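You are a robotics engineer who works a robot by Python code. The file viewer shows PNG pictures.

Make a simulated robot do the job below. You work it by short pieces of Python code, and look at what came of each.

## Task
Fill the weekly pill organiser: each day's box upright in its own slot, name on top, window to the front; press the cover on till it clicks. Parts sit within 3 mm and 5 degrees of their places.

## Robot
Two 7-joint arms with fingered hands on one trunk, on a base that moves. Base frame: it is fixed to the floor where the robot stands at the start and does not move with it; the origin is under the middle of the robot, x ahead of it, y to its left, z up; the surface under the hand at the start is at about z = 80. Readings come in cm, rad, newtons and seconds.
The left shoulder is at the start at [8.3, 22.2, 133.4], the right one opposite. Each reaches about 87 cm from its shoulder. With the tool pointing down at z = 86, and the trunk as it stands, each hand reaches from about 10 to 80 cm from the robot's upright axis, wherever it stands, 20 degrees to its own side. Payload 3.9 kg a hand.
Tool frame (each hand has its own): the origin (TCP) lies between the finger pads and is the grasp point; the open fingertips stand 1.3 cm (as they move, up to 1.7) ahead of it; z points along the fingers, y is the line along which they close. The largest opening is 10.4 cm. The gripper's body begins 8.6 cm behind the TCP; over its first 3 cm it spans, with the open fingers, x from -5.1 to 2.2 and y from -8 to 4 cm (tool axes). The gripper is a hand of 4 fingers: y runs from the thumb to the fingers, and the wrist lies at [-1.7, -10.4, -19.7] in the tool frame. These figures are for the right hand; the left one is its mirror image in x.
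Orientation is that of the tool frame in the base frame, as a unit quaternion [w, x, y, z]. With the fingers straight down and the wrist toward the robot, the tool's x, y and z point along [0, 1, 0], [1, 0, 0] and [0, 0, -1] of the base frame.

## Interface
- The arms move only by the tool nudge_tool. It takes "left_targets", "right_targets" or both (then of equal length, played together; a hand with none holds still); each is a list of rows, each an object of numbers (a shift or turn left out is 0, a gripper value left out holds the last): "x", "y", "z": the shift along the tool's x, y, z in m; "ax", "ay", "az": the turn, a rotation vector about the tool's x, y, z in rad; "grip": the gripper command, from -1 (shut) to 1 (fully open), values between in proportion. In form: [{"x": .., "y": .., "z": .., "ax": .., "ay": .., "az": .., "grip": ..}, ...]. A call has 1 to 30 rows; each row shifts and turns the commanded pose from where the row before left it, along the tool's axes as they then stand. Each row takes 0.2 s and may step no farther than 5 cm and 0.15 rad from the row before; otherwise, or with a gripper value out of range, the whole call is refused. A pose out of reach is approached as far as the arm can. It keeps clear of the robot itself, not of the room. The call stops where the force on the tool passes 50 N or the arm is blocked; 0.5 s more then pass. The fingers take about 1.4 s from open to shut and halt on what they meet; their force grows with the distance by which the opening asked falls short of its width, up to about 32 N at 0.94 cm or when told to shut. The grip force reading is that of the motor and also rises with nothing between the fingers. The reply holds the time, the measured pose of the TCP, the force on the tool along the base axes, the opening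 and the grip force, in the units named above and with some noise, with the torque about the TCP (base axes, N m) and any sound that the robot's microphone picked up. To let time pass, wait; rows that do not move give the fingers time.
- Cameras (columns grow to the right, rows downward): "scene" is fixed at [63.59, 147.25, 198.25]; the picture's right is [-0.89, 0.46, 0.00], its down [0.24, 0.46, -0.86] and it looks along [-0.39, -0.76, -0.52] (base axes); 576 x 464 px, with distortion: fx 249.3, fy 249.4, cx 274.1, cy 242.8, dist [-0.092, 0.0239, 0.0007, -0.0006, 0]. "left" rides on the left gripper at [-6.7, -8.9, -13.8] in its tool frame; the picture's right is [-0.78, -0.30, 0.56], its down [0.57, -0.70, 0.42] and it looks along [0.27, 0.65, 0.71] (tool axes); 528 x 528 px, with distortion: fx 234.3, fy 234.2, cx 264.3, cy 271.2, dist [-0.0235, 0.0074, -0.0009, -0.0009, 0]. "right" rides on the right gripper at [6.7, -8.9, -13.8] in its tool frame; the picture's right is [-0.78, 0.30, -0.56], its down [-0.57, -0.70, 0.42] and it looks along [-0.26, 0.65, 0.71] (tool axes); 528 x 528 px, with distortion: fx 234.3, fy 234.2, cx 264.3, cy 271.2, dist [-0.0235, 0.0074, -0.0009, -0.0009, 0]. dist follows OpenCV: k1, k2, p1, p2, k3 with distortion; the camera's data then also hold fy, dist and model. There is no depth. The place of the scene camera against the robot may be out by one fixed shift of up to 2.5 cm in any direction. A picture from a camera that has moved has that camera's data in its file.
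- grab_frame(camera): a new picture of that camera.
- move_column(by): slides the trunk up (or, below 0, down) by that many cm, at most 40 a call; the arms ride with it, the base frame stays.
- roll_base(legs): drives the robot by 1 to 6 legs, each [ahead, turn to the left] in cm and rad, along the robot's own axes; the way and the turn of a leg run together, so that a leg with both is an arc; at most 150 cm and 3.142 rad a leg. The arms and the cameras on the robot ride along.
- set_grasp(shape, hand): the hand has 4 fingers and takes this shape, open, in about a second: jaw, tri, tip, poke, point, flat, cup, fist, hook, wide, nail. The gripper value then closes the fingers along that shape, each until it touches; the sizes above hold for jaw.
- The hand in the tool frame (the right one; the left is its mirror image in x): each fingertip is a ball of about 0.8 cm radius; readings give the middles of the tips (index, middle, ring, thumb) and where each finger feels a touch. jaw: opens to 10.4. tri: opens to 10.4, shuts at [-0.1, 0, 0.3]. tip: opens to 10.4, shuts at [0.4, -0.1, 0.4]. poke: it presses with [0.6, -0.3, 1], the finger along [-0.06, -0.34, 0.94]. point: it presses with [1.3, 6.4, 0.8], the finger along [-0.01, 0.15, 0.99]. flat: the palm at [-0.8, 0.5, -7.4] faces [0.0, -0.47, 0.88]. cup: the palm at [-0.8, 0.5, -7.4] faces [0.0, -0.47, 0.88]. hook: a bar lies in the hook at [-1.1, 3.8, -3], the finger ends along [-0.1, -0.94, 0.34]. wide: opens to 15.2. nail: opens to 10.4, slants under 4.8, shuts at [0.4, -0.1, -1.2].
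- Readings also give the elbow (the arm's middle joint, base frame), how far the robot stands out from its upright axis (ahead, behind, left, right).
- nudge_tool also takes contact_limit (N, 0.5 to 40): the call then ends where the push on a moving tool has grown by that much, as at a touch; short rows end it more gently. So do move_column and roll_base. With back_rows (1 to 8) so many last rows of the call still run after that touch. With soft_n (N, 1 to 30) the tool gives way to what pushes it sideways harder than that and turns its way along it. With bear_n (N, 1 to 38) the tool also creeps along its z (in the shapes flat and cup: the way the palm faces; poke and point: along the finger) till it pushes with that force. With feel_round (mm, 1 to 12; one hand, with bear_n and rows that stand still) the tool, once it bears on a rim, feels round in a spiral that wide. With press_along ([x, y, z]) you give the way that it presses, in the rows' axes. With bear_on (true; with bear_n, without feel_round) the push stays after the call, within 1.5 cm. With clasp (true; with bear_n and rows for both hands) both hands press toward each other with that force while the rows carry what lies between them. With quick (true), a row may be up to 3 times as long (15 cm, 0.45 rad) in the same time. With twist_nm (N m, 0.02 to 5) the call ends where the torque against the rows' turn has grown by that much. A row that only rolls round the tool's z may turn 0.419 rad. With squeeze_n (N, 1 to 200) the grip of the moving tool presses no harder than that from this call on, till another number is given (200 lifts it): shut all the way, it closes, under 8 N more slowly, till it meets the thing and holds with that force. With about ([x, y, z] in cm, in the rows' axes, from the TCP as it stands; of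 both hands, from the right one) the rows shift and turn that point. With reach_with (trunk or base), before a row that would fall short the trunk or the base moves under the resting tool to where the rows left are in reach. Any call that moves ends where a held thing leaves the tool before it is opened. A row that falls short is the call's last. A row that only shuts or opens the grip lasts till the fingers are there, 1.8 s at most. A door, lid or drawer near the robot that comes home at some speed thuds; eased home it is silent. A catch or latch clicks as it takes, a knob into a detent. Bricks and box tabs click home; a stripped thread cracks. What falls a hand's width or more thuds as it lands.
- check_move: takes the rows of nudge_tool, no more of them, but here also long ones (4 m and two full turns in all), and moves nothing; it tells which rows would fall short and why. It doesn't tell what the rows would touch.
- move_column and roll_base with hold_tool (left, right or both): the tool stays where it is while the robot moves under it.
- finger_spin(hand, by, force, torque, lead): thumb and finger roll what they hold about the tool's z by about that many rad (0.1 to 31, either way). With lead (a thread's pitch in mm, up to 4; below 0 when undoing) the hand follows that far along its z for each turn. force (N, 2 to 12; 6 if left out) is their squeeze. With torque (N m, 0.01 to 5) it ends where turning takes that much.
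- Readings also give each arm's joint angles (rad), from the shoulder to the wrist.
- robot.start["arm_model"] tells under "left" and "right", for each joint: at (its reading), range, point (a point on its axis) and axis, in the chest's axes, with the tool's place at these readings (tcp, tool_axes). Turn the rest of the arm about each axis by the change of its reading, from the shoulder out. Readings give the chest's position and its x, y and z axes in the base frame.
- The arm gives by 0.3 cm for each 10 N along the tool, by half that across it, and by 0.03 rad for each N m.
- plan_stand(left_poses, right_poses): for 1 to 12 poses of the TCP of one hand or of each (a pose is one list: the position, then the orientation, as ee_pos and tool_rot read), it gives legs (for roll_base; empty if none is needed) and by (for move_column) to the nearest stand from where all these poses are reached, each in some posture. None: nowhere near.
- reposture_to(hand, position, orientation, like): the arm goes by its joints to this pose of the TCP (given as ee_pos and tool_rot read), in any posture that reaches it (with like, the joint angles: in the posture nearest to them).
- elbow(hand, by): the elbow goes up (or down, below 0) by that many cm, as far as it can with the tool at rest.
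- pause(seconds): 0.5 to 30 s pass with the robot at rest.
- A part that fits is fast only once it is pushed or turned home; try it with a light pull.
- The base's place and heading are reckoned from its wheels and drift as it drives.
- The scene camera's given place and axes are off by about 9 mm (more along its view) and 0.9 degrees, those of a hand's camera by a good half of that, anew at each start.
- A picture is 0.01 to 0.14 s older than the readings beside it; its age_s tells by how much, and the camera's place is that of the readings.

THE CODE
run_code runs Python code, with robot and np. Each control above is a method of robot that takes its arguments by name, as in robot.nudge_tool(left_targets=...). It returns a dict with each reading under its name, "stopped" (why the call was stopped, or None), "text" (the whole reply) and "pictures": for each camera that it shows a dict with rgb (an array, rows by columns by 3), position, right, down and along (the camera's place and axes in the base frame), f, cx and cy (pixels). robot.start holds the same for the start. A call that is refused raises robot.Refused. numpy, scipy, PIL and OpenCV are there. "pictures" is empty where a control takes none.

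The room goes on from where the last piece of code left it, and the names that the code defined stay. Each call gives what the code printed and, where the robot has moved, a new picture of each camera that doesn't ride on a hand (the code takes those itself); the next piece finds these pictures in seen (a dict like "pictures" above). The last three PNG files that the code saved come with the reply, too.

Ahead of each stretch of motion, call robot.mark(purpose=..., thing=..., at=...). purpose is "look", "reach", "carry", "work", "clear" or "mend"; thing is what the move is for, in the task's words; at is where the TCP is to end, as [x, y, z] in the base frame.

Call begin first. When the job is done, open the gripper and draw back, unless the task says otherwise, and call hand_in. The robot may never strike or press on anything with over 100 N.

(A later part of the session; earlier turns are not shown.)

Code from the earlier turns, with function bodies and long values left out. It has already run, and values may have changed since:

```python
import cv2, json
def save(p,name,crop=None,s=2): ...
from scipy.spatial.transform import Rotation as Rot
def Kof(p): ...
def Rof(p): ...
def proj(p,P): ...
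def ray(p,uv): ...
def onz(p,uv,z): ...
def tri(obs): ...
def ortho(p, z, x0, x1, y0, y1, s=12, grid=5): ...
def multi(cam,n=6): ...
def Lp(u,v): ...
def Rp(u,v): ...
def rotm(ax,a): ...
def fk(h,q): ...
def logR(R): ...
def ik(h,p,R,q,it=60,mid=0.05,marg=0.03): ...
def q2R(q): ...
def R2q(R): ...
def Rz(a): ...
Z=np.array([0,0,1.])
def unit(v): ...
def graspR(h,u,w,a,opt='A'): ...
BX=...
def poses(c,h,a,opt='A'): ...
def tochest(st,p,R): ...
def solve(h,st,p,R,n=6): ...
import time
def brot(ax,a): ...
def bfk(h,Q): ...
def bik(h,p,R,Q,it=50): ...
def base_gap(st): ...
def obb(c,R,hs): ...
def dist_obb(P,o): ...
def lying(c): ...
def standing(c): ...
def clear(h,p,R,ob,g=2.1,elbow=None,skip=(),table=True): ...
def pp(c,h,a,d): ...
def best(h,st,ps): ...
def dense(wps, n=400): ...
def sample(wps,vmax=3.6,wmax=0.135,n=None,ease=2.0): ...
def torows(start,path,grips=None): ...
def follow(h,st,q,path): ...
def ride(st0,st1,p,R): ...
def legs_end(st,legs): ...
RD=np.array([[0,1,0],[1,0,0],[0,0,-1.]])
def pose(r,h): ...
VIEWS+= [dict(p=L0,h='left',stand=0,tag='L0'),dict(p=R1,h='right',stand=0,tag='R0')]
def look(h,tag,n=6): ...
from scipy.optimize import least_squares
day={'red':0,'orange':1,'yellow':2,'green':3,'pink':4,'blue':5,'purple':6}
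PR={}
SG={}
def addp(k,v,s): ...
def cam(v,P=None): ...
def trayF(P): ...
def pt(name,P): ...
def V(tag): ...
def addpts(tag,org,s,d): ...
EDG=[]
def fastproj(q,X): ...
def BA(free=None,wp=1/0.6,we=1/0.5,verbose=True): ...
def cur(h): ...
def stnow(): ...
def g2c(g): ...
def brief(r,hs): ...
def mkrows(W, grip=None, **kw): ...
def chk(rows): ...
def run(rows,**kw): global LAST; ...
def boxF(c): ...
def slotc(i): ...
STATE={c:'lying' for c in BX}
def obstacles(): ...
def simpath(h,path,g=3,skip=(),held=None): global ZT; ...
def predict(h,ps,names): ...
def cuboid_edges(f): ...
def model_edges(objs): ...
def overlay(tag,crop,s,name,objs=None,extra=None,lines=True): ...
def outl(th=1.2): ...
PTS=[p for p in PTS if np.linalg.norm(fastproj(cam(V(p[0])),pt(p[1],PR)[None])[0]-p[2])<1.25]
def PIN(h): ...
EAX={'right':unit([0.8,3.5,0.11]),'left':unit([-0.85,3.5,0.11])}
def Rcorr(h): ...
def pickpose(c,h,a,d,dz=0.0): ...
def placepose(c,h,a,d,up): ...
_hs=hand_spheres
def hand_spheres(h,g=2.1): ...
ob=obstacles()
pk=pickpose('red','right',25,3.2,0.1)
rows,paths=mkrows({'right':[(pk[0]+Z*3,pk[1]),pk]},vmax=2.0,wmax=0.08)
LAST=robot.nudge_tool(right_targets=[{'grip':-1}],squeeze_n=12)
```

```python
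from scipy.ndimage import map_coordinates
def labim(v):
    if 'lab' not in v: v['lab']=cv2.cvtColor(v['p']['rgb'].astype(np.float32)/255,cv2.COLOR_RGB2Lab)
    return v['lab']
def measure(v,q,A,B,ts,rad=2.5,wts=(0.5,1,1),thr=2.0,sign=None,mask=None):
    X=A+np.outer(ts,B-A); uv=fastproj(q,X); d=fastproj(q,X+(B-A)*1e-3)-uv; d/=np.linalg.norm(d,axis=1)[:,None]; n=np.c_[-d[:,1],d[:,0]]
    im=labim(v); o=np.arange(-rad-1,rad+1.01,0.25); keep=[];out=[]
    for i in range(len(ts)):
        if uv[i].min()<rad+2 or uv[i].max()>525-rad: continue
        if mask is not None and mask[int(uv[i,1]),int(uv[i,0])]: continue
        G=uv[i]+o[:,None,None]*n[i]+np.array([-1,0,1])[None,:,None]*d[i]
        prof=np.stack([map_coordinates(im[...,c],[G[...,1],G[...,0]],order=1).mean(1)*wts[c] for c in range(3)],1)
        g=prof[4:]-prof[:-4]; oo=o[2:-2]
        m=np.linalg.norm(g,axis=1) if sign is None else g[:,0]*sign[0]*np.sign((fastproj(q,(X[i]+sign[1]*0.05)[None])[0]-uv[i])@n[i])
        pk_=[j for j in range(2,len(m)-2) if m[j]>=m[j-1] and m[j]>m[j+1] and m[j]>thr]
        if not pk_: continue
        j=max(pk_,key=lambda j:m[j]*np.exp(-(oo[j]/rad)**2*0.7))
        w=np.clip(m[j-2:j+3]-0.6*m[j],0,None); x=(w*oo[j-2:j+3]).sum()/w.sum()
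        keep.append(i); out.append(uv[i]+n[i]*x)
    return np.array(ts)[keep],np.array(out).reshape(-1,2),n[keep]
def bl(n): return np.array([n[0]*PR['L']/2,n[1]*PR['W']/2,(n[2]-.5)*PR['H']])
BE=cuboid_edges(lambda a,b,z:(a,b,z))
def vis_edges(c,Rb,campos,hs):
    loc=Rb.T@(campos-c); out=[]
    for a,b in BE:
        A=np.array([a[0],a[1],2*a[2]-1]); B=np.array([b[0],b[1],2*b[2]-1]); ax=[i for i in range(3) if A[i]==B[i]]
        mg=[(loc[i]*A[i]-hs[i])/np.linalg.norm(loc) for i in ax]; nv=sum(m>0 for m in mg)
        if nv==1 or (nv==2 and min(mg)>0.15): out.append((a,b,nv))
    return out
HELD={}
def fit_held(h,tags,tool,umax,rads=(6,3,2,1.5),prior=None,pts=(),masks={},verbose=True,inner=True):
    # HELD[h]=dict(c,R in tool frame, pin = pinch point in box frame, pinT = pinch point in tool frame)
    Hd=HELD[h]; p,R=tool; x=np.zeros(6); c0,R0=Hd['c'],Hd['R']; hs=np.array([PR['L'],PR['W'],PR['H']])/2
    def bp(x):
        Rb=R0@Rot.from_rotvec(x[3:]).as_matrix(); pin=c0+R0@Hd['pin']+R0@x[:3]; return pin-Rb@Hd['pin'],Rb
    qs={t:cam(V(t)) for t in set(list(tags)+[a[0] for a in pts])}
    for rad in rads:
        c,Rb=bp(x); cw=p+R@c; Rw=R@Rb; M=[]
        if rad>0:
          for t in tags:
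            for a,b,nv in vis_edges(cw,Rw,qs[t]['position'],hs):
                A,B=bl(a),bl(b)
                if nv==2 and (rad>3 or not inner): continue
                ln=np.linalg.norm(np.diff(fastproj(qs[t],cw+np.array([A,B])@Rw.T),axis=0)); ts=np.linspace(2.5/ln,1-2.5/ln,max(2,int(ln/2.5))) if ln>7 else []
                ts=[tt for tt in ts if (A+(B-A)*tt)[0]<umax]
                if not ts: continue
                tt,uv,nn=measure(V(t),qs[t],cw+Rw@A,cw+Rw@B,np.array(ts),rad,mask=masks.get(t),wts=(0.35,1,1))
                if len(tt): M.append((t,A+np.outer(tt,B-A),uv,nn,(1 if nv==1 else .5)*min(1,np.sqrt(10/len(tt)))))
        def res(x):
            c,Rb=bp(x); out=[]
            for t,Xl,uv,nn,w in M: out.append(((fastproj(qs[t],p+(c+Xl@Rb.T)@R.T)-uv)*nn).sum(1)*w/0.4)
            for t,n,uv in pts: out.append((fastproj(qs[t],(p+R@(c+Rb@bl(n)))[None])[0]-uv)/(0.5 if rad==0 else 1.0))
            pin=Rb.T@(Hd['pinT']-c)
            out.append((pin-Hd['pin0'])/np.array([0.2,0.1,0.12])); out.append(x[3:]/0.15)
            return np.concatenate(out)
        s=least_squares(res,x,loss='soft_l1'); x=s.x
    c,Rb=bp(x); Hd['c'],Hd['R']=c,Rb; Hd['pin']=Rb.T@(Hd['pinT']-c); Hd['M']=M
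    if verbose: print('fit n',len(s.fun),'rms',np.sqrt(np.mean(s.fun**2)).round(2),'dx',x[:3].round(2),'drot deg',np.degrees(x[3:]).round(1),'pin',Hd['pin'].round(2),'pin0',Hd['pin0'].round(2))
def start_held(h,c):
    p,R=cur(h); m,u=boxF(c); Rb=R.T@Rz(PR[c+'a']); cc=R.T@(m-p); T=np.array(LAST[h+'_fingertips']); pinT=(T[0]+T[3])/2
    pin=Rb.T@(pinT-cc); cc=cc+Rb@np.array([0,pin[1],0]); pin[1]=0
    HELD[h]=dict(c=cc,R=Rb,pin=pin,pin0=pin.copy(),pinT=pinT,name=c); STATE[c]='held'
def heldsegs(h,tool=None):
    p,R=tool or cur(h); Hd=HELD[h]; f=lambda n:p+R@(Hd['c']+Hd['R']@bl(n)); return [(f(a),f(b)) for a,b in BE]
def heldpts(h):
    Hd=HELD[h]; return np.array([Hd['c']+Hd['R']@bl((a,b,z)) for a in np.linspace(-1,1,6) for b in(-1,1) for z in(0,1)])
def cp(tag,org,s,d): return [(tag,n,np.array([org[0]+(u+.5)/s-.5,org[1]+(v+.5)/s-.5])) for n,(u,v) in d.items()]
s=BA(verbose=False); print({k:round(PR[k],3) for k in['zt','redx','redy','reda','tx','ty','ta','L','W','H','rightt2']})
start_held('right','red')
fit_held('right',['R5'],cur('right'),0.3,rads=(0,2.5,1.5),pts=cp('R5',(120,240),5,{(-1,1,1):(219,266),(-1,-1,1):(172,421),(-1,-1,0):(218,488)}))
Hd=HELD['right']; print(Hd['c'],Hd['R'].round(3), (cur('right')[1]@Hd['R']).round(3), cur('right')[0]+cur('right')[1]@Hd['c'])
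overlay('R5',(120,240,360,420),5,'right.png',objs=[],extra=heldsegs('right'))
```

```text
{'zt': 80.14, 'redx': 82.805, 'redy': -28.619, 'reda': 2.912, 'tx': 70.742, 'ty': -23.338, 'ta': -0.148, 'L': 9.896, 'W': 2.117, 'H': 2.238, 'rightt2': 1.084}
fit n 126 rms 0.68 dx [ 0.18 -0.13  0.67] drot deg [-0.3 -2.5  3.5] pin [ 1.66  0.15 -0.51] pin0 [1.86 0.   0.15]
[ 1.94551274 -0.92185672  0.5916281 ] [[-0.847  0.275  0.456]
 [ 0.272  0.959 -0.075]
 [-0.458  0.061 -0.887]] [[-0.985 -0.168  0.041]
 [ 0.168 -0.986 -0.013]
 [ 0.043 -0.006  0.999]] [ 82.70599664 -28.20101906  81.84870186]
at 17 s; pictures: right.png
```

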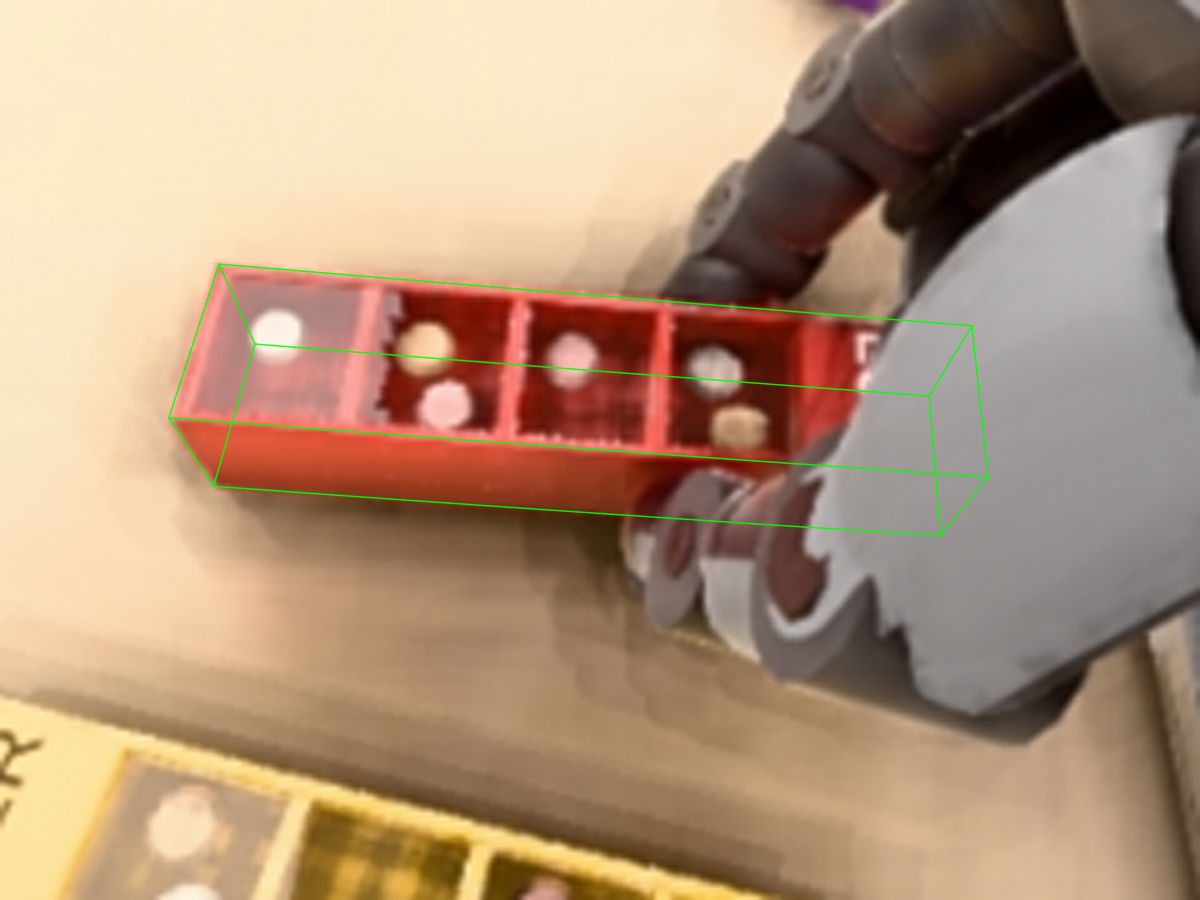

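```python
POLY={'open':[(520,515),(590,445),(690,400),(1056,500),(1056,1056),(900,900),(770,700),(680,800),(560,850),(470,880),(425,830),(470,740),(550,660),(580,590),(560,545)],
'mid':[(500,570),(560,470),(690,400),(1056,500),(1056,1056),(900,900),(770,710),(660,805),(480,790),(460,720),(540,680),(575,600),(520,600)],
'shut':[(500,590),(510,530),(580,460),(690,400),(1056,500),(1056,1056),(900,900),(770,710),(660,790),(540,765),(480,720),(480,670),(560,650),(590,600)]}
def mkmask(h,kind,extra=()):
    m=np.zeros((528,528),np.uint8); P=np.array(POLY[kind])/2
    if h=='left': P=np.c_[527-P[:,0],P[:,1]-4]
    cv2.fillPoly(m,[P.astype(np.int32)],1)
    for e in extra: cv2.fillPoly(m,[(np.array(e)/2).astype(np.int32)],1)
    return cv2.dilate(m,np.ones((7,7),np.uint8))>0
def rayhit(c0,X,o,shr=0.0):
    a=(c0-o[0])@o[1]; d=(X-o[0])@o[1]-a; hs=o[2]-shr
    with np.errstate(divide='ignore',invalid='ignore'):
        t1=(-hs-a)/d; t2=(hs-a)/d
    tn=np.minimum(t1,t2).max(1); tf=np.maximum(t1,t2).min(1); return (tn<tf)&(tn<1)&(tf>0)
addp('biasleft',0,.3); addp('biasright',0,.3)
def setview(tag,kind,state,extra=(),occ=None):
    v=V(tag); v['mask']=mkmask(v['h'],kind,extra); v['state']=dict(state); v['occ']=occ or []
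def view_edges(tag,rad):
    global STATE
    v=V(tag); q=cam(v); keep=STATE; STATE=v['state']; ob=obstacles(); STATE=keep; ob.pop('wall'); out=[]
    if v['state'].get('cover')=='gone': ob.pop('cover')
    for i,o in enumerate(v['occ']): ob['occ%d'%i]=o
    def add(a,b,own,w,sil,inside,sign=None,wts=(0.35,1,1)):
        A,B=pt(a,PR),pt(b,PR)
        if min((A-q['position'])@q['along'],(B-q['position'])@q['along'])<4: return
        ln=np.linalg.norm(np.diff(fastproj(q,np.array([A,B])),axis=0))
        if ln<7 or ln>900: return
        ts=np.linspace(2.5/ln,1-2.5/ln,max(2,int(ln/3))); X=A+np.outer(ts,B-A); ok=np.ones(len(ts),bool)
        cc=(X-q['position']); ok&=(cc@q['along'])/np.linalg.norm(cc,axis=1)>0.5
        for k,o in ob.items():
            if k not in own: ok&=~rayhit(q['position'],X,o,-0.3)
        if not ok.any(): return
        tt,uv,nn=measure(v,q,A,B,ts[ok],rad,mask=v['mask'],wts=wts,sign=sign)
        if len(tt)<2: return
        X=A+np.outer(tt,B-A); sg=np.sign(((fastproj(q,X+(inside-X)*0.05)-fastproj(q,X))*nn).sum(1)); nn=-nn*sg[:,None]
        out.append((tag,a,b,tt,uv,nn,w*min(1,np.sqrt(4/len(tt))),sil))
    for c in BX:
        if v['state'][c]!='lying': continue
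        o=ob[c]
        for a,b,nv in vis_edges(o[0],o[1],q['position'],o[2]):
            if nv==1: add((c,)+a,(c,)+b,(c,),1,1,o[0])
    if 'cover' in ob:
        o=ob['cover']
        for a,b,nv in vis_edges(o[0],o[1],q['position'],o[2]):
            if a[2]==1 and b[2]==1 and nv==1: add(('cover',)+a,('cover',)+b,('cover',),1,1,o[0])
    filled=[day[c] for c in BX if v['state'][c]=='in']
    for i in range(7):
        if i in filled: continue
        sc=slotc(i)
        for a,b in [((1,-1),(1,1)),((-1,-1),(-1,1)),((-1,1),(1,1)),((-1,-1),(1,-1))]:
            na,nb=('slot',i)+a,('slot',i)+b; mid=(pt(na,PR)+pt(nb,PR))/2
            add(na,nb,('tray','plinth'),1,0,sc,sign=(1,unit(mid-sc)),wts=(1,0,0))
    return out
def BA(free=None,wp=1/1.0,we=1/0.35,verbose=True):
    keys=free or list(PR); tags=set([p[0] for p in PTS]+[e[0] for e in EDG]); VV={t:V(t) for t in tags}
    byt={t:[e for e in EDG if e[0]==t] for t in tags}; byp={t:[e for e in PTS if e[0]==t] for t in tags}
    names=list(set([p[1] for p in PTS]+[e[1] for e in EDG]+[e[2] for e in EDG])); ix={n:i for i,n in enumerate(names)}; D={}
    for t in tags:
        E=byt[t]; cat=lambda f:np.concatenate([f(e) for e in E]) if E else np.zeros(0)
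        D[t]=(cat(lambda e:np.full(len(e[3]),ix[e[1]])).astype(int),cat(lambda e:np.full(len(e[3]),ix[e[2]])).astype(int),cat(lambda e:e[3]),cat(lambda e:e[4]).reshape(-1,2),cat(lambda e:e[5]).reshape(-1,2),cat(lambda e:np.full(len(e[3]),e[6])),cat(lambda e:np.full(len(e[3]),e[7])),
              np.array([ix[p[1]] for p in byp[t]],int),np.array([p[2] for p in byp[t]]).reshape(-1,2))
    rob=lambda r:np.sign(r)*np.sqrt(np.log1p(r*r/2)*2)
    def res(x,split=False):
        P=dict(PR); P.update(zip(keys,x)); X=np.array([pt(n,P) for n in names]); out=[]; sp={}
        for t in tags:
            ia,ib,tt,uv,nn,w,sil,ip,puv=D[t]; q=cam(VV[t],P)
            if len(tt):
                r=((fastproj(q,X[ia]+(X[ib]-X[ia])*tt[:,None])-uv)*nn).sum(1)+sil*P['bias'+VV[t]['h']]; sp[t]=(len(r),round(float(np.median(np.abs(r))),2)); out.append(rob(r*we)*w)
            if len(ip): out.append(rob((fastproj(q,X[ip])-puv).ravel()*wp))
        if split: return sp
        out.append(np.array([(P[k]-SG[k][0])/SG[k][1] for k in keys])); return np.concatenate(out)
    s=least_squares(res,[PR[k] for k in keys],x_scale=[SG[k][1] for k in keys],max_nfev=25)
    PR.update(zip(keys,map(float,s.x))); sd=np.sqrt(np.diag(np.linalg.inv(s.jac.T@s.jac)))
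    if verbose: print(res(s.x,True)); print(' '.join('%s=%.3f(%.3f)'%(k,PR[k],d) for k,d in zip(keys,sd)))
    return s
ALL={c:'lying' for c in BX}
for t in ['L0','R0','L2','R2']: setview(t,'open',ALL)
setview('L3','mid',ALL,[[(670,80),(880,0),(1056,0),(1056,450),(920,470),(870,400),(820,380),(730,420),(780,280)]])
setview('R3','mid',ALL); setview('R4','mid',ALL)
def refine(tags=None,rads=(1.5,1.2),verbose=True,free=None):
    global EDG
    for j,rad in enumerate(rads):
        tg=tags or [v['tag'] for v in VIEWS if 'mask' in v]
        EDG=[e for e in EDG if e[0] not in tg]
        for t in tg: EDG+=view_edges(t,rad)
        BA(free=free,verbose=verbose and j==len(rads)-1)
t0=time.time(); refine(); print(time.time()-t0)
overlay('R4',(90,200,410,528),3,'right.png',objs=['red','yellow','purple']); overlay('L2',(330,180,528,400),5,'left.png',objs=['red','yellow','purple','slot'])
```

```text
{'R2': (317, 0.16), 'L3': (295, 0.23), 'L0': (271, 0.19), 'R4': (318, 0.29), 'R0': (386, 0.16), 'L2': (487, 0.15), 'R3': (298, 0.31)}
leftt0=0.045(0.051) leftr0=0.008(0.001) leftt1=0.132(0.039) leftr1=-0.004(0.001) leftt2=0.190(0.027) leftr2=-0.006(0.001) rightt0=-0.223(0.030) rightr0=-0.003(0.001) rightt1=-0.053(0.032) rightr1=-0.008(0.001) rightt2=0.994(0.029) rightr2=-0.011(0.001) st0_0=-0.179(0.022) st0_1=0.036(0.017) st0_2=-0.001(0.000) zt=80.138(0.040) tx=70.813(0.032) ty=-23.315(0.023) ta=-0.147(0.001) th=4.764(0.018) pitch=2.585(0.003) sw=2.243(0.007) sd=2.636(0.007) wall=0.310(0.030) ph=2.543(0.117) pf=3.374(0.112) pb=3.200(0.116) pl=9.952(0.084) bh=0.858(0.105) bf=4.028(0.067) bb=4.030(0.076) bl=10.682(0.050) L=9.798(0.016) W=2.169(0.011) H=2.386(0.021) cx=61.000(0.045) cy=-18.728(0.058) ca=-0.352(0.003) cL=19.113(0.108) cW=3.979(0.022) cH=8.849(0.040) redx=82.913(0.026) redy=-28.634(0.019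) reda=2.909(0.002) orangex=47.906(0.029) orangey=-45.212(0.037) orangea=3.122(0.004) yellowx=85.542(0.030) yellowy=-22.628(0.024) yellowa=-0.348(0.002) greenx=49.900(0.033) greeny=-35.960(0.036) greena=-2.905(0.005) bluex=76.537(0.049) bluey=-4.384(0.034) bluea=1.803(0.004) purplex=74.736(0.020) purpley=-41.671(0.019) purplea=1.035(0.003) pinkx=94.648(0.054) pinky=-6.384(0.038) pinka=-1.387(0.009) biasleft=0.145(0.052) biasright=0.090(0.053)
13.241159915924072
at 17 s; pictures: right.png, left.png
```

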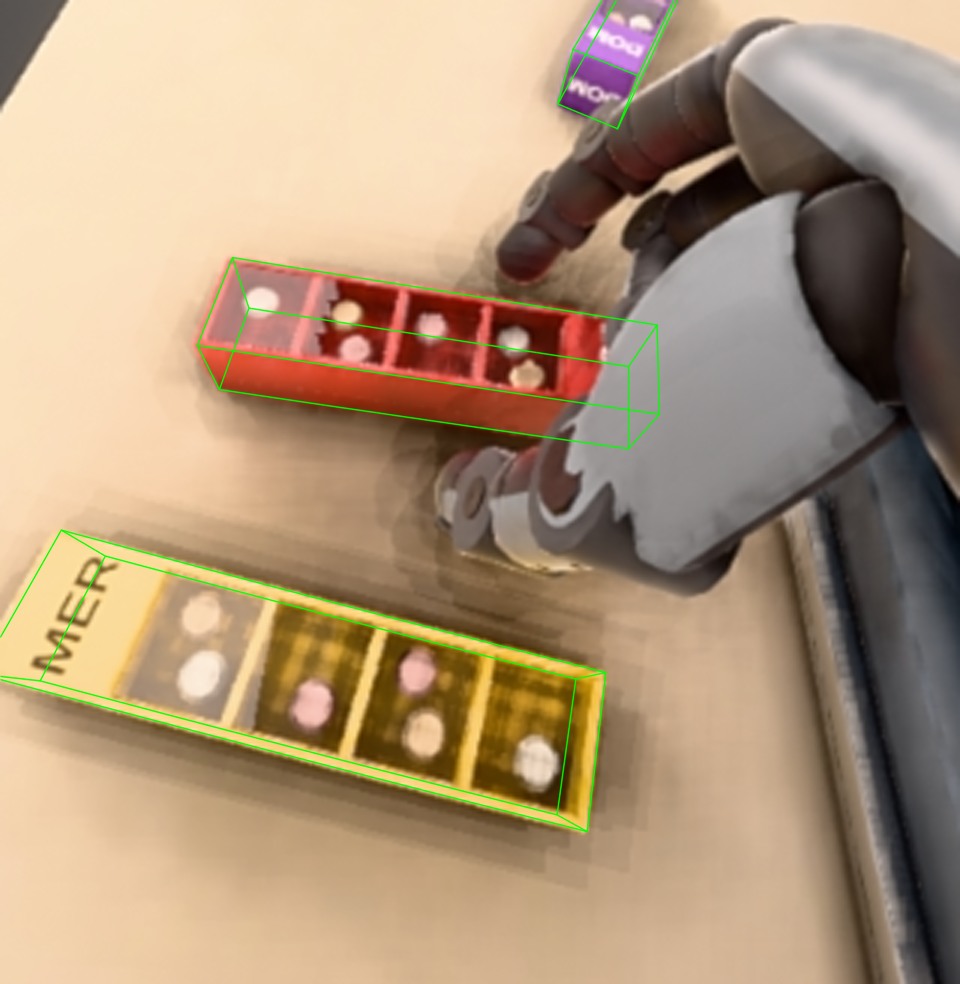

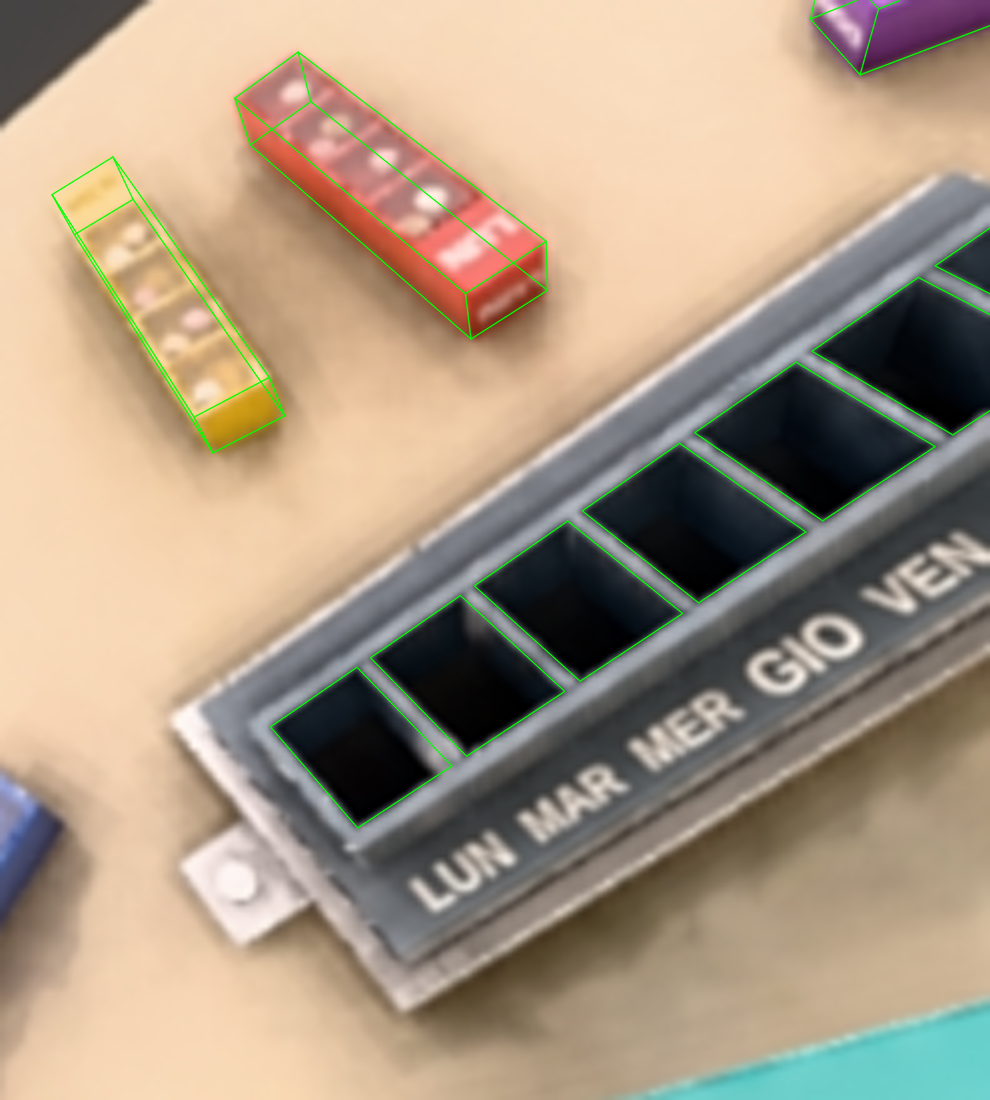

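```python
rob=lambda r:np.sign(r)*np.sqrt(np.log1p(r*r/2)*2)
def fit_held(h,tags,umax,rads=(4,2.5,1.5),pts=(),tool=None,verbose=True,inner=True,psig=(0.15,0.06,0.12),rsig=0.15,umin=-99):
    Hd=HELD[h]; p,R=tool or cur(h); x=np.zeros(6); c0,R0=Hd['c'],Hd['R']; hs=np.array([PR['L'],PR['W'],PR['H']])/2
    def bp(x):
        Rb=R0@Rot.from_rotvec(x[3:]).as_matrix(); pin=c0+R0@Hd['pin']+R0@x[:3]; return pin-Rb@Hd['pin'],Rb
    qs={t:cam(V(t)) for t in set(list(tags)+[a[0] for a in pts])}; ob=obstacles(); ob.pop('wall'); ob.pop('cover',None) if STATE.get('cover')=='gone' else None
    for rad in rads:
        c,Rb=bp(x); cw=p+R@c; Rw=R@Rb; M=[]
        if rad>0:
          for t in tags:
            q=qs[t]
            for a,b,nv in vis_edges(cw,Rw,q['position'],hs):
                A,B=bl(a),bl(b)
                if nv==2 and (rad>3 or not inner): continue
                ln=np.linalg.norm(np.diff(fastproj(q,cw+np.array([A,B])@Rw.T),axis=0))
                if ln<7: continue
                ts=np.linspace(2.5/ln,1-2.5/ln,max(2,int(ln/2.5))); Xl=A+np.outer(ts,B-A); ok=(Xl[:,0]<umax)&(Xl[:,0]>umin)
                for k,o in ob.items(): ok&=~rayhit(q['position'],cw+Xl@Rw.T,o,-0.1)
                if not ok.any(): continue
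                tt,uv,nn=measure(V(t),q,cw+Rw@A,cw+Rw@B,ts[ok],rad,mask=V(t).get('hmask'),wts=(0.35,1,1))
                if len(tt):
                    Xl=A+np.outer(tt,B-A); X=cw+Xl@Rw.T; sg=np.sign(((fastproj(q,X+(cw-X)*0.05)-fastproj(q,X))*nn).sum(1)); nn=-nn*sg[:,None]
                    M.append((t,Xl,uv,nn,(1 if nv==1 else .4)*min(1,np.sqrt(5/len(tt))),PR['bias'+V(t)['h']]*(nv==1)))
        def res(x,split=False):
            c,Rb=bp(x); out=[]; sp=[]
            for t,Xl,uv,nn,w,bi in M:
                r=((fastproj(qs[t],p+(c+Xl@Rb.T)@R.T)-uv)*nn).sum(1)+bi; out.append(rob(r/0.35)*w); sp.append((t,len(r),round(float(np.median(r)),2)))
            if split: return sp
            for t,n,uv in pts: out.append((fastproj(qs[t],(p+R@(c+Rb@bl(n)))[None])[0]-uv)/(0.5 if rad==0 else 1.5))
            pin=Rb.T@(Hd['pinT']-c)
            out.append((pin-Hd['pin0'])/np.array(psig)); out.append(x[3:]/rsig)
            return np.concatenate(out)
        s=least_squares(res,x); x=s.x
    c,Rb=bp(x); sp=res(x,True); Hd['c'],Hd['R']=c,Rb; Hd['pin']=Rb.T@(Hd['pinT']-c); Hd['M']=M
    if verbose: print('fit',sp,'\n dx',x[:3].round(2),'drot deg',np.degrees(x[3:]).round(1),'pin',Hd['pin'].round(2),'pin0',Hd['pin0'].round(2))
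start_held('right','red')
fit_held('right',['R5'],0.3,rads=(0,2.5,1.5),pts=cp('R5',(120,240),5,{(-1,1,1):(219,266),(-1,-1,1):(172,421),(-1,-1,0):(218,488)}))
Hd=HELD['right']; print((cur('right')[1]@Hd['R']).round(3), cur('right')[0]+cur('right')[1]@Hd['c'])
def toolfor(h,foot_h,dxy=(0,0),i=None):
    # tool pose with held box upright, its foot foot_h above the slot rim
    Hd=HELD[h]; o,Rt=trayF(PR); i=day[Hd['name']] if i is None else i
    Rw=np.c_[Z,np.cross(-Rt[:,0],Z),-Rt[:,0]]; cw=slotc(i)+Z*(foot_h+PR['L']/2)+Rt@np.array([dxy[0],dxy[1],0])
    R=Rw@Hd['R'].T; return cw-R@Hd['c'],R
def foot_err(h):
    Hd=HELD[h]; p,R=cur(h); o,Rt=trayF(PR); Rw=R@Hd['R']; f=p+R@Hd['c']-Rw[:,0]*PR['L']/2
    Rd=np.c_[Z,np.cross(-Rt[:,0],Z),-Rt[:,0]]
    print('foot-slot (tray axes)',(Rt.T@(f-slotc(day[Hd['name']]))).round(2),'tilt deg',np.degrees(Rt.T@logR(Rw@Rd.T)).round(1))
p0,R0_=cur('right'); tg=toolfor('right',1.0)
midR=Rz(-0.1)@RD
W=[(p0+np.array([0,0,7.]),R0_),(np.array([77,-25,100.]),midR),(tg[0]+np.array([0,0,5.]),tg[1]),tg]
rows,paths=mkrows({'right':W}); simpath('right',paths['right'],2,held=heldpts('right')); chk(rows)
def handgap(paths):
    n=max(len(p) for p in paths.values()); d=[]
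    for i in range(n):
        a=paths['right'][i] if 'right' in paths else cur('right'); b=paths['left'][i] if 'left' in paths else cur('left')
        A=hand_spheres('right',4); B=hand_spheres('left',4); PA=a[0]+A[:,:3]@a[1].T; PB=b[0]+B[:,:3]@b[1].T; ra=A[:,3]; rb=B[:,3]
        if 'right' in HELD: X=a[0]+heldpts('right')@a[1].T; PA=np.r_[PA,X]; ra=np.r_[ra,np.zeros(len(X))]
        if 'left' in HELD: X=b[0]+heldpts('left')@b[1].T; PB=np.r_[PB,X]; rb=np.r_[rb,np.zeros(len(X))]
        d.append((np.linalg.norm(PA[:,None]-PB[None],axis=2)-ra[:,None]-rb).min())
    print('hand gap',round(min(d),1),'at',int(np.argmin(d)))
handgap(paths)
print([round(float((p+heldpts('right')@R.T)[:,2].min()),1) for p,R in paths['right']])
```

```text
fit [('R5', 29, -0.13), ('R5', 12, -0.09), ('R5', 32, 0.02), ('R5', 6, 0.09), ('R5', 31, -0.13)] 
 dx [0.03 0.05 0.15] drot deg [ 0.8 -2.5  3.5] pin [ 1.93 -0.05 -0.07] pin0 [1.97 0.   0.08]
[[-0.984 -0.171  0.046]
 [ 0.172 -0.985  0.006]
 [ 0.045  0.013  0.999]] [ 82.91824246 -28.4435261   81.39719102]
right sim worst margin (np.float64(0.15), 7, 0) err 0.01 q [ 0.4  0.6 -1.   1.8 -0.6 -0.3  0.3] elbow [ 26. -46. 102.] clear ((1.3, 'tray', 13), 0) held (1.0, 'tray', 32)
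CHECK 33 rows: every row is in reach
hand gap 9.8 at 0
[80.6, 82.6, 85.9, 89.4, 91.4, 92.5, 93.2, 93.8, 94.3, 94.6, 94.9, 95.1, 95.3, 95.4, 95.5, 95.6, 95.6, 95.6, 95.2, 94.7, 94.2, 93.7, 93.3, 92.9, 92.6, 92.3, 92.1, 91.9, 91.6, 91.3, 88.5, 86.6, 85.9]
at 17 s; pictures: scene
```

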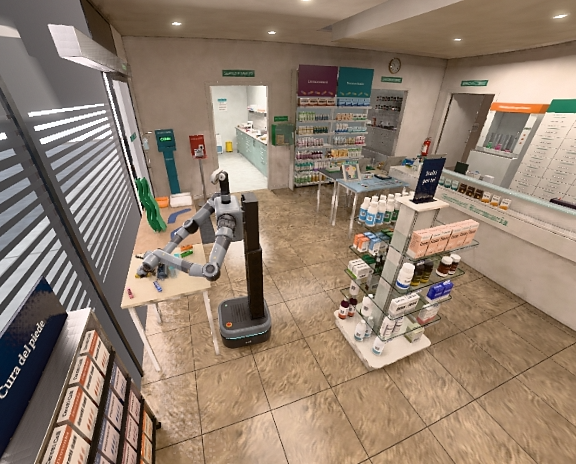

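```python
def rotpath(R0,R1,via=None):
    w=logR(R0.T@R1); a=np.linalg.norm(w)
    if via is not None and a>1.5:
        w2=-w/a*(2*np.pi-a); m=lambda w:np.linalg.norm(logR(via.T@R0@Rot.from_rotvec(w/2).as_matrix()))
        if m(w2)<m(w): w=w2
    return lambda f:R0@Rot.from_rotvec(w*f).as_matrix()
tg=toolfor('right',1.8); rp=rotpath(R0_,tg[1],RD)
W=[(p0+np.array([0.3,0,6.]),rp(0.0)),(np.array([78,-25,98.]),rp(0.5)),(tg[0]+np.array([0,0,3.]),rp(0.97)),tg]
rows,paths=mkrows({'right':W},vmax=3.8,wmax=0.146); simpath('right',paths['right'],2,held=heldpts('right')); handgap(paths)
print([round(float((p+heldpts('right')@R.T)[:,2].min()),1) for p,R in paths['right']])
if chk(rows) and len(paths['right'])<=30:
    robot.mark(purpose='carry',thing='LUN box (red) to its slot',at=tg[0].round(1).tolist())
    run(rows); foot_err('right')
    look('right','R6',10); look('left','L6',10)
    overlay('R6',(40,200,360,440),4,'right.png',objs=['slot'],extra=heldsegs('right'),lines=False); overlay('L6',(340,170,500,330),7,'left.png',objs=['slot'],extra=heldsegs('right'),lines=False)
```

```text
right sim worst margin (np.float64(0.16), 6, 4) err 0.01 q [ 0.5  0.7 -1.1  1.8 -0.7 -0.3  0.5] elbow [ 28. -48. 105.] clear ((1.4, 'tray', 13), 0) held (1.8, 'tray', 25)
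hand gap 9.8 at 0
[80.8, 83.2, 87.0, 89.9, 91.3, 92.2, 92.8, 93.2, 93.4, 93.5, 93.4, 93.3, 93.1, 92.7, 92.3, 91.9, 91.5, 91.2, 90.8, 90.5, 90.3, 90.1, 89.8, 89.6, 87.5, 86.7]
CHECK 26 rows: every row is in reach
t 22.8 stopped: None
  right pos [72.07, -15.65, 93.94] F [-0.1, 0.1, -0.2] gap 1.68 gf 12.4 tips [0.81, 1.23, 0.4] [0.01, -1.94, 0.29] q [1.51, 0.78, -2.17, 1.74, -0.93, -0.8, 1.66] elb [42.11, -46.16, 125.66]
  > right_touch: [[0.62, 0.74, 0.4], -, -, [0.14, -1.45, 0.41]]
  > right joints allow a turn about the tool's z of: [2.967, -1.745]
foot-slot (tray axes) [ 0.12 -0.09  1.7 ] tilt deg [0.1 0.  0.1]
at 23 s; pictures: scene, right.png, left.png
```

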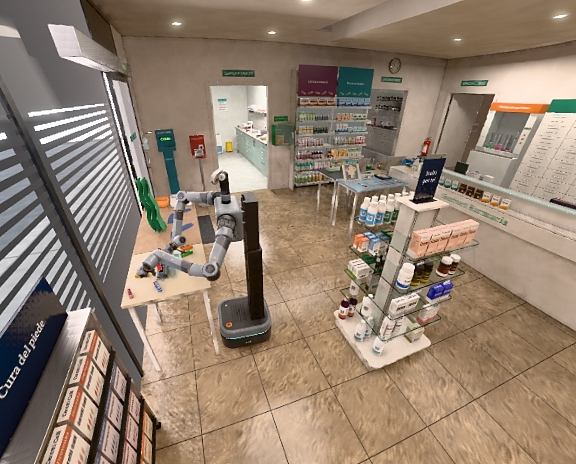

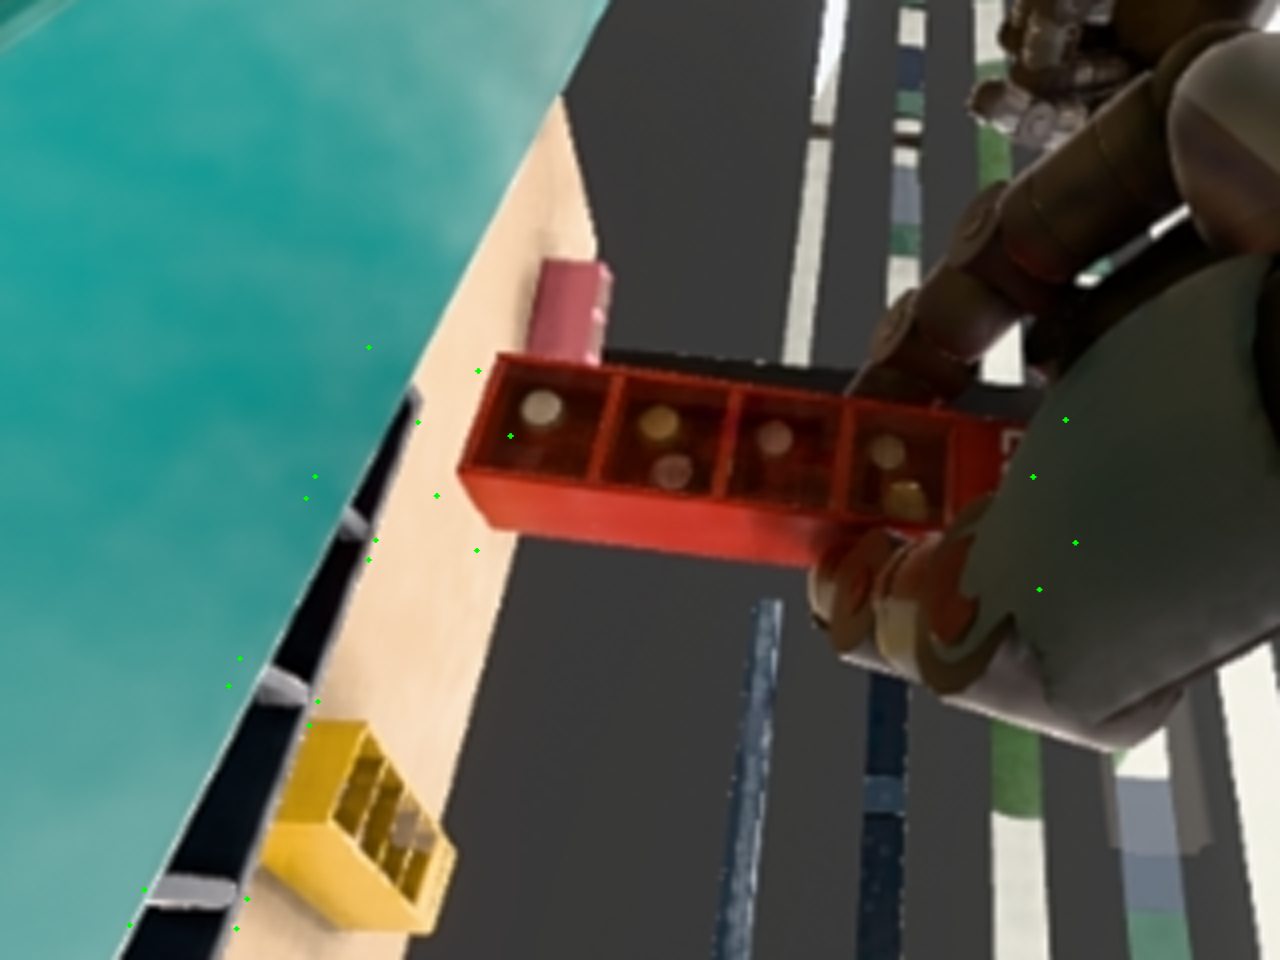

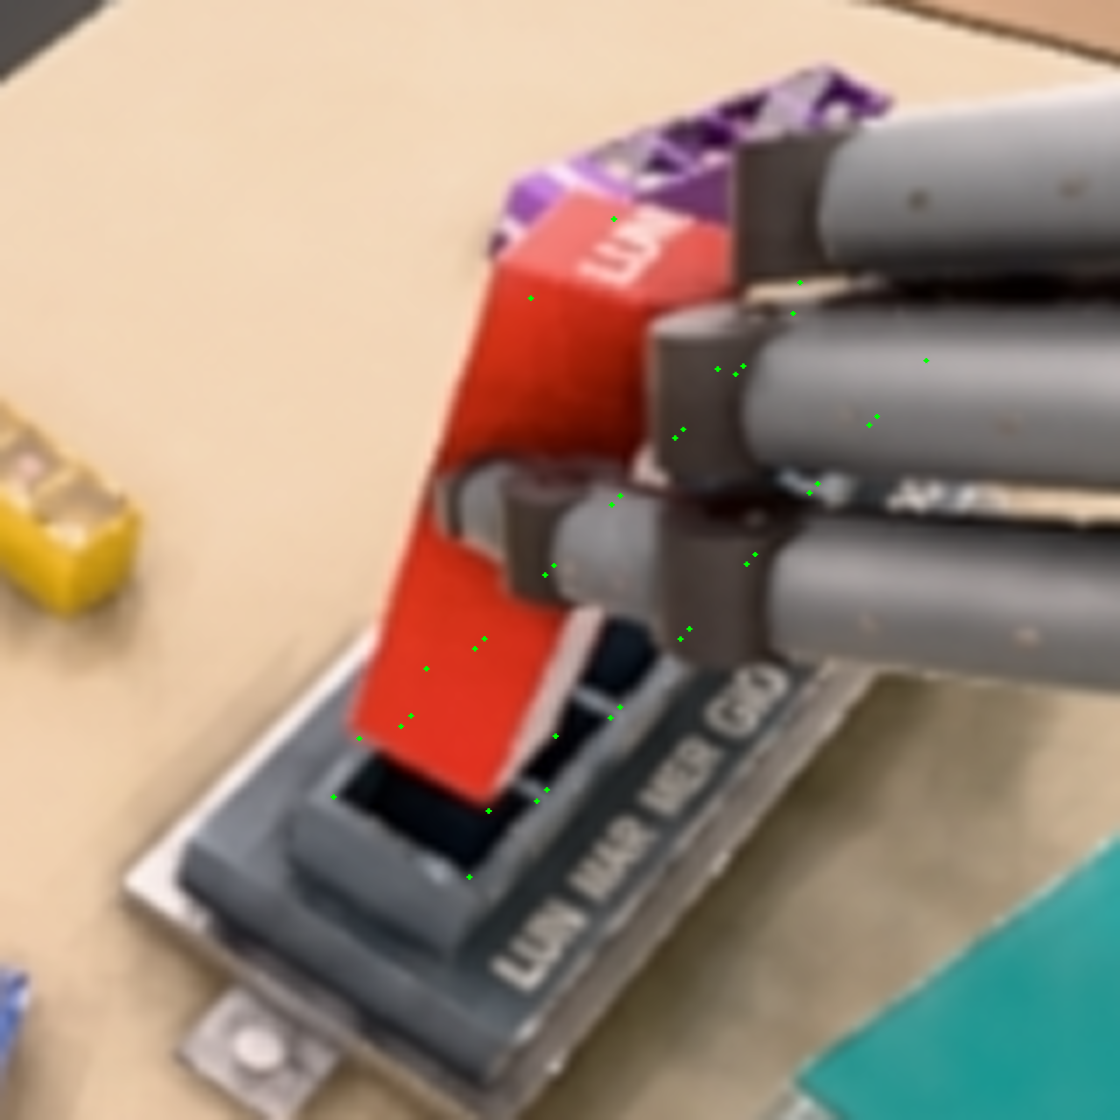

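```python
def handocc(h,tool=None,g=2.1,grow=0.6):
    p,R=tool or cur(h); S=hand_spheres(h,g); return [obb(p+R@s[:3],R,[s[3]+grow]*3) for s in S]
def heldocc(h):
    p,R=cur(h); Hd=HELD[h]; return [obb(p+R@Hd['c'],R@Hd['R'],np.array([PR['L'],PR['W'],PR['H']])/2+0.2)]
def crop2(org,s,P): return [((org[0]+u/s)*2,(org[1]+v/s)*2) for u,v in P]
T=np.array(LAST['right_fingertips']); HELD['right']['pinT']=(T[0]+T[3])/2
pts=cp('R6',(40,200),4,{(-1,1,1):(499,354),(-1,-1,1):(457,470),(-1,-1,0):(494,528)})+cp('L6',(340,170),7,{(-1,1,0):(347,727),(-1,1,1):(487,806),(1,1,0):(497,262),(1,-1,0):(572,190)})
hl=crop2((340,170),7,[(430,480),(500,450),(640,450),(640,320),(725,300),(725,130),(1400,50),(1400,720),(680,680),(600,620),(500,590),(430,530)])
V('R6')['hmask']=mkmask('right','shut'); V('L6')['hmask']=mkmask('left','mid',[hl])
fit_held('right',['R6','L6'],99,rads=(0,2,1.5),pts=pts,psig=(.5,.1,.3))
setview('R6','shut',STATE,occ=heldocc('right')); setview('L6','mid',STATE,[hl],occ=heldocc('right')+handocc('right'))
foot_err('right')
refine(['R6','L6'],rads=(3,1.5))
fit_held('right',['R6','L6'],99,rads=(2,1.5),pts=pts,psig=(.5,.1,.3)); foot_err('right')
overlay('R6',(40,200,360,440),4,'right.png',objs=['slot','yellow','pink','cover'],extra=heldsegs('right')); overlay('L6',(340,170,500,330),7,'left.png',objs=['slot'],extra=heldsegs('right'))
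```

```text
fit [('R6', 22, 0.45), ('R6', 12, 0.32), ('R6', 2, -0.98), ('R6', 5, -1.27), ('R6', 34, -0.09), ('L6', 3, 0.21), ('L6', 6, -0.29), ('L6', 7, -0.17), ('L6', 5, -0.09), ('L6', 22, -0.34), ('L6', 12, -0.22), ('L6', 8, -0.04), ('L6', 8, -0.32)] 
 dx [ 0.28 -0.01 -0.45] drot deg [ 1.6  3.6 -3.3] pin [ 1.53 -0.09  0.34] pin0 [1.97 0.   0.08]
foot-slot (tray axes) [0.14 0.27 2.01] tilt deg [3.4 3.6 1.8]
{'R2': (317, 0.17), 'L3': (295, 0.18), 'L0': (271, 0.18), 'R4': (318, 0.33), 'L6': (136, 0.14), 'R0': (386, 0.17), 'L2': (487, 0.14), 'R3': (298, 0.32), 'R6': (96, 0.24)}
leftt0=-0.085(0.029) leftr0=0.009(0.001) leftt1=0.253(0.025) leftr1=-0.007(0.001) leftt2=0.181(0.023) leftr2=-0.005(0.001) rightt0=-0.171(0.016) rightr0=-0.003(0.000) rightt1=0.023(0.015) rightr1=-0.006(0.000) rightt2=0.890(0.011) rightr2=-0.011(0.000) st0_0=-0.153(0.012) st0_1=0.110(0.012) st0_2=-0.001(0.000) zt=80.063(0.019) tx=70.758(0.012) ty=-23.206(0.009) ta=-0.147(0.001) th=4.806(0.016) pitch=2.594(0.002) sw=2.250(0.007) sd=2.639(0.007) wall=0.311(0.031) ph=2.567(0.118) pf=3.379(0.113) pb=3.211(0.117) pl=9.980(0.085) bh=0.881(0.107) bf=4.034(0.068) bb=4.034(0.077) bl=10.710(0.051) L=9.845(0.013) W=2.183(0.010) H=2.415(0.019) cx=60.934(0.027) cy=-18.618(0.052) ca=-0.353(0.002) cL=19.182(0.108) cW=3.999(0.015) cH=8.919(0.021) redx=82.894(0.014) redy=-28.542(0.010) reda=2.909(0.002) orangex=47.782(0.014) orangey=-45.173(0.016) orangea=3.122(0.004) yellowx=85.530(0.014) yellowy=-22.504(0.008) yellowa=-0.346(0.001) greenx=49.787(0.018) greeny=-35.888(0.019) greena=-2.905(0.005) bluex=76.493(0.020) bluey=-4.225(0.018) bluea=1.802(0.003) purplex=74.693(0.013) purpley=-41.635(0.014) purplea=1.035(0.002) pinkx=94.599(0.034) pinky=-6.232(0.024) pinka=-1.382(0.008) biasleft=0.079(0.049) biasright=0.046(0.051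)
fit [('R6', 30, 0.04), ('R6', 12, -0.19), ('R6', 27, 0.82), ('R6', 6, -0.13), ('R6', 48, -0.78), ('L6', 4, 0.15), ('L6', 6, -0.11), ('L6', 8, -0.37), ('L6', 6, -0.72), ('L6', 22, -0.12), ('L6', 12, -0.83), ('L6', 8, -0.49), ('L6', 7, -0.66)] 
 dx [-0.14  0.09  0.04] drot deg [-3.  -0.5  0.9] pin [ 1.68 -0.17  0.3 ] pin0 [1.97 0.   0.08]
foot-slot (tray axes) [0.21 0.12 1.88] tilt deg [ 2.4  3.2 -1.2]
at 23 s; pictures: right.png, left.png
```

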